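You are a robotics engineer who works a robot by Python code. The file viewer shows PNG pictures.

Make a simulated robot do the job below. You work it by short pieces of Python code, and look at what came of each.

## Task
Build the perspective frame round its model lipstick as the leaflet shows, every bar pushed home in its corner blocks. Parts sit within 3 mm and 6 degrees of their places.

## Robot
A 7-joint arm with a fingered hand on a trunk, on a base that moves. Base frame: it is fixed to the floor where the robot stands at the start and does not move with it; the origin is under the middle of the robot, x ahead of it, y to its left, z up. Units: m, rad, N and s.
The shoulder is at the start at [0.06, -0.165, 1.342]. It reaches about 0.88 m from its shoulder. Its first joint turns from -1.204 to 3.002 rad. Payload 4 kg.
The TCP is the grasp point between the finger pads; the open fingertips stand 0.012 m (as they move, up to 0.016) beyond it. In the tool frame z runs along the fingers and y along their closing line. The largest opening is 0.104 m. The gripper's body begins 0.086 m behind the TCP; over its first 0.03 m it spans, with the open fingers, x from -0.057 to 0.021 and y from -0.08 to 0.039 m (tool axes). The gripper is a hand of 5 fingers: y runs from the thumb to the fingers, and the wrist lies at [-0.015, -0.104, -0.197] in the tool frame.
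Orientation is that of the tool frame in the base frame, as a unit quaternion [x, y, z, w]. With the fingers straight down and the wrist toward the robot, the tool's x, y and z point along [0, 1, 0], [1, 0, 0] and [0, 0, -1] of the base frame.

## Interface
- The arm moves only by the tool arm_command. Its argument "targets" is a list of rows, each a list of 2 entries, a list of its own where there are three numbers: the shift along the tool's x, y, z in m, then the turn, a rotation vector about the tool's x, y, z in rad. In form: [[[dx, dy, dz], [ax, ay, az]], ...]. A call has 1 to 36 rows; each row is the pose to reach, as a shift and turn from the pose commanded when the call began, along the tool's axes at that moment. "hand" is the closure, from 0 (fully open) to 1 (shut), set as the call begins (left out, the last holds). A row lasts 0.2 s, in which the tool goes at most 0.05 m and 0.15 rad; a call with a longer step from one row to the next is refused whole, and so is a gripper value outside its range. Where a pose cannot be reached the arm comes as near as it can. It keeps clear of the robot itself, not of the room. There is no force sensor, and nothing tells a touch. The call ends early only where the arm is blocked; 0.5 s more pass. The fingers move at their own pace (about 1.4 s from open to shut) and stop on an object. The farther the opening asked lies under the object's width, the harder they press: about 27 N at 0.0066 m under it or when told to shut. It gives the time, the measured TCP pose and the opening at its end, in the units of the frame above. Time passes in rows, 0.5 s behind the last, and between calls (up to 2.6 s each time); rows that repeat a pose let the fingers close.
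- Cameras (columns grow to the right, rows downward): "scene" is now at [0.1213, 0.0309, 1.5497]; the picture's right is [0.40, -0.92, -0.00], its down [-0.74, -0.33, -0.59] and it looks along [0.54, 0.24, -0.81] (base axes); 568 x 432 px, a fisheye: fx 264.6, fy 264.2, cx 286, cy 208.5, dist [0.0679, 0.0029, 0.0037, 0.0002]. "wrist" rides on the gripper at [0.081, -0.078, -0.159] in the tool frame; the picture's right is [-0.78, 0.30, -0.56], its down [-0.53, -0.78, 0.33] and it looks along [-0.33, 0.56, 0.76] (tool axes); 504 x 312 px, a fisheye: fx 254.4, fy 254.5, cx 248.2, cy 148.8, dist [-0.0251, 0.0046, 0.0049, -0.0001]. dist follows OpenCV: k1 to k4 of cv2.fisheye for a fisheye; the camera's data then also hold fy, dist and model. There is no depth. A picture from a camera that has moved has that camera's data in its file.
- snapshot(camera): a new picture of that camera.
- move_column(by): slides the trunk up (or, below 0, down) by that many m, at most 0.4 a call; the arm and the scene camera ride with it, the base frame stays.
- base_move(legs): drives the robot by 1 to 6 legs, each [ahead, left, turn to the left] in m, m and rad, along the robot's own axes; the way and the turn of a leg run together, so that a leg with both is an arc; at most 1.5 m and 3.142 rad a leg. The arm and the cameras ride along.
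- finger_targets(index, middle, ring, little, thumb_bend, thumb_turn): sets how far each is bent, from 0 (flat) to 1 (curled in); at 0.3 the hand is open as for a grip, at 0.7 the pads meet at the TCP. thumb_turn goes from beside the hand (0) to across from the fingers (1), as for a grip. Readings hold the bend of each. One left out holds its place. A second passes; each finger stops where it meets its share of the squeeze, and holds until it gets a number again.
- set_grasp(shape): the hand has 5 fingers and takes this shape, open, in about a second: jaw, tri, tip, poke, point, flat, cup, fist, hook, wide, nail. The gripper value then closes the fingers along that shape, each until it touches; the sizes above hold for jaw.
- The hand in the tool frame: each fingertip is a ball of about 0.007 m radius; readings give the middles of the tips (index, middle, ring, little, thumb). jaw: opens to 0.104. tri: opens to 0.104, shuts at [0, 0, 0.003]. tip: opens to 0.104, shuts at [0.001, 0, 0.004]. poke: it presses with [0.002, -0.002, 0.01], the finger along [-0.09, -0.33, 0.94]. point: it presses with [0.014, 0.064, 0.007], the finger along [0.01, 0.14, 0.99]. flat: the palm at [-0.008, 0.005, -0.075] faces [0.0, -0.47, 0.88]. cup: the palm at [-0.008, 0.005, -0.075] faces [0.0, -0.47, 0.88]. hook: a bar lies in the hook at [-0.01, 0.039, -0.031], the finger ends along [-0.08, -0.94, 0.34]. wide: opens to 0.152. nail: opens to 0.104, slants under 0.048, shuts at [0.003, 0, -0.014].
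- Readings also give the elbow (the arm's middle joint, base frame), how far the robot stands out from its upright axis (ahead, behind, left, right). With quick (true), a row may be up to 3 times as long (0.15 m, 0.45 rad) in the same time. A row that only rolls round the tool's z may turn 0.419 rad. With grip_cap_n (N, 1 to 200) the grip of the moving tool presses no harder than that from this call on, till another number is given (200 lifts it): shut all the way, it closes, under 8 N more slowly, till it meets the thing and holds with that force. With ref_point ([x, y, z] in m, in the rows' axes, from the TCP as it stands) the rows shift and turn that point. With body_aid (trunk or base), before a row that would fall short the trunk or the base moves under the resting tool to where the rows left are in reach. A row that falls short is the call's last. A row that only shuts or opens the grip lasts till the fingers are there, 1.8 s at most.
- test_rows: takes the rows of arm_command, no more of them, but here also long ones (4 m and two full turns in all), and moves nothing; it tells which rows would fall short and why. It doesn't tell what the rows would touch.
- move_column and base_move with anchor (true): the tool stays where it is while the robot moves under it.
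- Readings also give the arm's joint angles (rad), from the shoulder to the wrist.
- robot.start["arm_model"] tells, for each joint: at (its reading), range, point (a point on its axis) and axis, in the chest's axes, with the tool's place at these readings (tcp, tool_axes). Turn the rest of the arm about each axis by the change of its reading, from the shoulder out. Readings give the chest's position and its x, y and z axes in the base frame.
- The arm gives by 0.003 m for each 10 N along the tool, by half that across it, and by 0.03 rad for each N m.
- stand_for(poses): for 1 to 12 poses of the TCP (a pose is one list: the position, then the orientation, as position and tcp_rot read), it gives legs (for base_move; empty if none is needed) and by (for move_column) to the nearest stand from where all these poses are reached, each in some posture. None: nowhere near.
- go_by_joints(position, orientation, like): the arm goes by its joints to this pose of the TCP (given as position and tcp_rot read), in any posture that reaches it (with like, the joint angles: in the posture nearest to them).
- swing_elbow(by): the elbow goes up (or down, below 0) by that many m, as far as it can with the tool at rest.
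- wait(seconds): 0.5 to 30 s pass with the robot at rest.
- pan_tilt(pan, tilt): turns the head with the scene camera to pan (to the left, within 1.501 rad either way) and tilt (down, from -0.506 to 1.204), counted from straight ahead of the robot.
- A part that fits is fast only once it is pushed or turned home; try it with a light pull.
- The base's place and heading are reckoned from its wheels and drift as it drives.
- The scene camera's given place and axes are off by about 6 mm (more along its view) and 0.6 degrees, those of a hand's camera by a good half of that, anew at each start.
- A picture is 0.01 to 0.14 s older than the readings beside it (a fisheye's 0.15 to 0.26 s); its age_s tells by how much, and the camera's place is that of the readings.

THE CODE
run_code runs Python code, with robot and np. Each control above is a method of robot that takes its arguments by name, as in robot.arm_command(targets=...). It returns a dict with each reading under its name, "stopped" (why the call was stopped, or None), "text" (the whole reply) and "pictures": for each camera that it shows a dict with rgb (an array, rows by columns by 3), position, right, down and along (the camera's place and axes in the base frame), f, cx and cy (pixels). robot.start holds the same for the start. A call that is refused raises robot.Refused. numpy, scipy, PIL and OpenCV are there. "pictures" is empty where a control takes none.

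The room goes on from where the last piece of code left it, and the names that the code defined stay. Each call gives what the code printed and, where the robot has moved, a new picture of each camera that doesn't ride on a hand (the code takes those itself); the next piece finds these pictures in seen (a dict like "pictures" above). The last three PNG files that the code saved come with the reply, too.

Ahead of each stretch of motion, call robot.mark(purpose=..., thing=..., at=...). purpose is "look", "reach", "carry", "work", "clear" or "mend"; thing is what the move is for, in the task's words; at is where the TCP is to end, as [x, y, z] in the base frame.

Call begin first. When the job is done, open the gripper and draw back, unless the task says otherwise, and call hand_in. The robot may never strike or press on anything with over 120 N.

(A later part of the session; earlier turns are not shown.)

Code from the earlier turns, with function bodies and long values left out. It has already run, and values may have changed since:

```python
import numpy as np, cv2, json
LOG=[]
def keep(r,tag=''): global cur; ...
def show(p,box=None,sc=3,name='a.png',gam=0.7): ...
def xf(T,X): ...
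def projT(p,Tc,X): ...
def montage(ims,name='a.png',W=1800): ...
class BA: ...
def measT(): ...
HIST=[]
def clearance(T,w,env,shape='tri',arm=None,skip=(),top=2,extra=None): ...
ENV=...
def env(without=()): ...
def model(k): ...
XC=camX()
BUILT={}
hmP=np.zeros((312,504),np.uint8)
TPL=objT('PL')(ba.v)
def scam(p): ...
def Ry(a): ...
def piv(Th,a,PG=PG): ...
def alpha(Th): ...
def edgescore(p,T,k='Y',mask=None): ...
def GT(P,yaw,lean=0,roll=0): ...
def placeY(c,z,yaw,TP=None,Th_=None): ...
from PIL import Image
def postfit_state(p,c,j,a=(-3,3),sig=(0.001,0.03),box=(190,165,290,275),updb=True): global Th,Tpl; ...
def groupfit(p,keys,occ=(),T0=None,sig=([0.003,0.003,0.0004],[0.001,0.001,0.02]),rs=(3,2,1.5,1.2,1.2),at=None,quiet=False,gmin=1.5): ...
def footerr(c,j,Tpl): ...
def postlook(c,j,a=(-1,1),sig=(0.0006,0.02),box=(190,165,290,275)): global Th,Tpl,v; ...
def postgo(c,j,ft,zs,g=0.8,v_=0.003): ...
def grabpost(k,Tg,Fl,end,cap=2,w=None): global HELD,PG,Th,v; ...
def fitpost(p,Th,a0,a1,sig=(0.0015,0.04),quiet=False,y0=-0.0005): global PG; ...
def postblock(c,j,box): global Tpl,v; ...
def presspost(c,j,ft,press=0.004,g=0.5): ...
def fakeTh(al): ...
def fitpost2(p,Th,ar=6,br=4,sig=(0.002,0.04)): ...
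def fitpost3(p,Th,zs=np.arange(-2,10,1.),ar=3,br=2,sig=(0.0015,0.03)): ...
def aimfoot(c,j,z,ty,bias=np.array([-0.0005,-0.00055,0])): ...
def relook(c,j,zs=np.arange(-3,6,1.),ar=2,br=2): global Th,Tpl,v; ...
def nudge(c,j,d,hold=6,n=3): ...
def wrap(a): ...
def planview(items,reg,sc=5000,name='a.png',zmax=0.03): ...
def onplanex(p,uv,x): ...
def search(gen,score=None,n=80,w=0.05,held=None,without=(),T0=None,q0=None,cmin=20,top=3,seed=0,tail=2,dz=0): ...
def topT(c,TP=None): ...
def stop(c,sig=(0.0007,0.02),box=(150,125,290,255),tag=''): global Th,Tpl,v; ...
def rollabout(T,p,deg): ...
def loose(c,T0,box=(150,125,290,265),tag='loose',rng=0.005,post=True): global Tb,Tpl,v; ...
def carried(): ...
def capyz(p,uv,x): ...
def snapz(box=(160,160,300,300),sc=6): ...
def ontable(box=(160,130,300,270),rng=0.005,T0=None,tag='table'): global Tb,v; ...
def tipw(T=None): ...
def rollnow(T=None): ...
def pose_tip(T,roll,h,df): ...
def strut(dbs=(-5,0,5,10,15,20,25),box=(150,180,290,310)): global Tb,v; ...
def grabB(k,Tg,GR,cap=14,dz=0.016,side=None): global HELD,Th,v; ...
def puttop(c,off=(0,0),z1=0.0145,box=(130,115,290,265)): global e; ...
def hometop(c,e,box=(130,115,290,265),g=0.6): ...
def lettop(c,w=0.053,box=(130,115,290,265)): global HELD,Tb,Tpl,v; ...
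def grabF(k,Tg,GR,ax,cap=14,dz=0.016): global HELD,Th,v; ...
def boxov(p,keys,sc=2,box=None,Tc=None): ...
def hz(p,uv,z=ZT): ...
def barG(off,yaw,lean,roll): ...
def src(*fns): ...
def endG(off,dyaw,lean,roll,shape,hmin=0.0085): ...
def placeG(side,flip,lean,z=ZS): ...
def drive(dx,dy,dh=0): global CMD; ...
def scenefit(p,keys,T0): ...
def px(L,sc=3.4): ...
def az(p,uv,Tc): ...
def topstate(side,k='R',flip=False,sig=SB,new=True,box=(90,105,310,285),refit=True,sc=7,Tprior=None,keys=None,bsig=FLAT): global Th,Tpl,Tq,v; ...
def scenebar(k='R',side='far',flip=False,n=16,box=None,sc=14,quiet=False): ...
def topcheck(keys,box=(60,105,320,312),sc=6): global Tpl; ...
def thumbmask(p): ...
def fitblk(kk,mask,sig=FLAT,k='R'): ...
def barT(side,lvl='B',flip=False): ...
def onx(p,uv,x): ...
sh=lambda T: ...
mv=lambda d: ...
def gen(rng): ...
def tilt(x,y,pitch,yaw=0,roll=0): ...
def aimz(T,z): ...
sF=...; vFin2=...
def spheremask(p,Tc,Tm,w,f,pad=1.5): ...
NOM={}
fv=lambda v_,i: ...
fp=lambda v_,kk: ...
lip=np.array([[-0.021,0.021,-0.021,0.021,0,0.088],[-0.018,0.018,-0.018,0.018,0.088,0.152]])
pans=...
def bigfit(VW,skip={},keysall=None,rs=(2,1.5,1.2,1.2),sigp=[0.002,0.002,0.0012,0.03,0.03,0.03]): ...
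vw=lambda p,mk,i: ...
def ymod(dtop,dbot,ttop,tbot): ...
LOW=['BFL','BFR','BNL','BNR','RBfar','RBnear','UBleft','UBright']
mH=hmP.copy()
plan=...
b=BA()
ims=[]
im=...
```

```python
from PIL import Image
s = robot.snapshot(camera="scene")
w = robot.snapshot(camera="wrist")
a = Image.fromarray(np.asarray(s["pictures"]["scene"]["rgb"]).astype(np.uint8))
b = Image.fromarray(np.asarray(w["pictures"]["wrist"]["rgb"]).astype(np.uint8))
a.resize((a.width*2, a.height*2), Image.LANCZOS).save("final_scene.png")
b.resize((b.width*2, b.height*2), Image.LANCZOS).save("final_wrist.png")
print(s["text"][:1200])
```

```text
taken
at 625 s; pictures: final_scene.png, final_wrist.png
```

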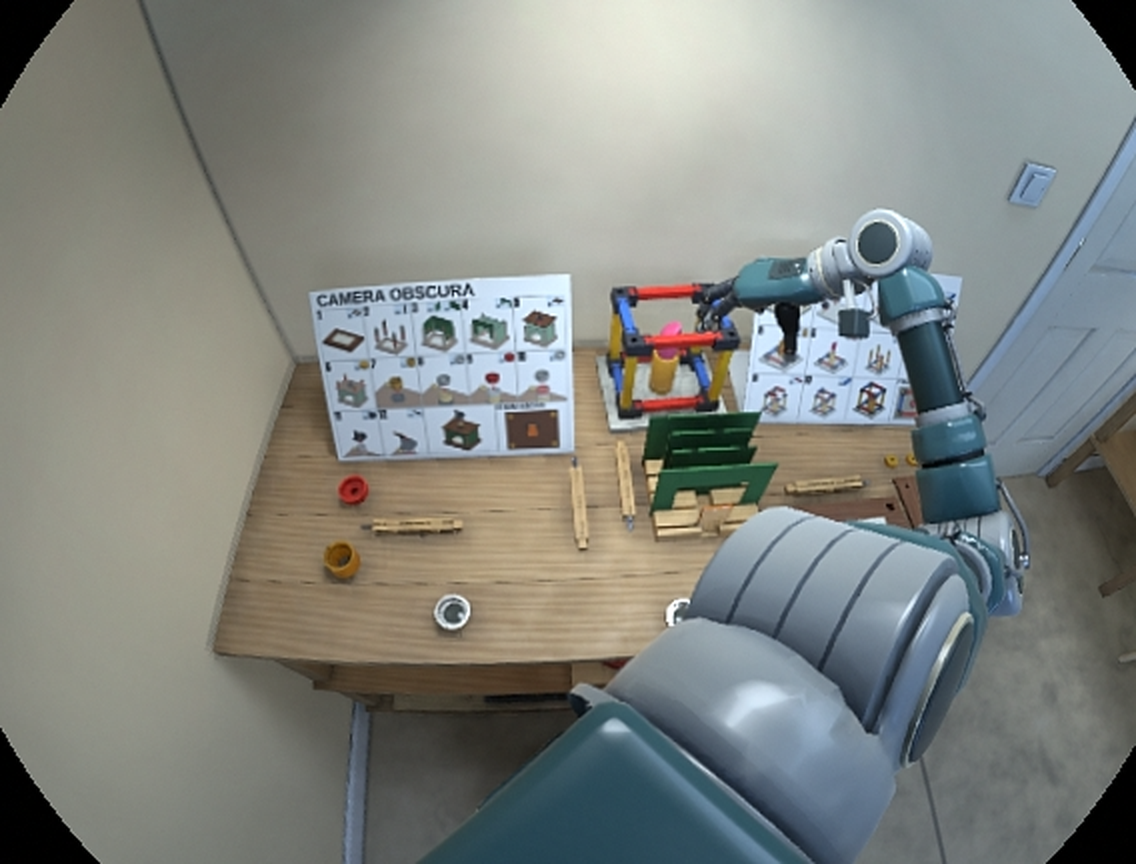

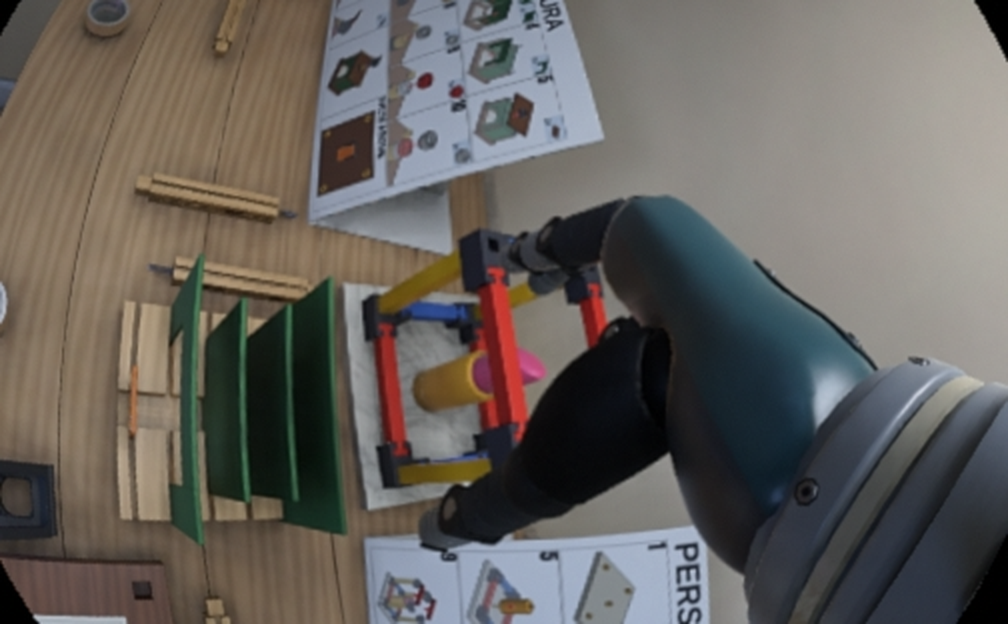

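Request:
hand_in()

```text
Handed in.
```

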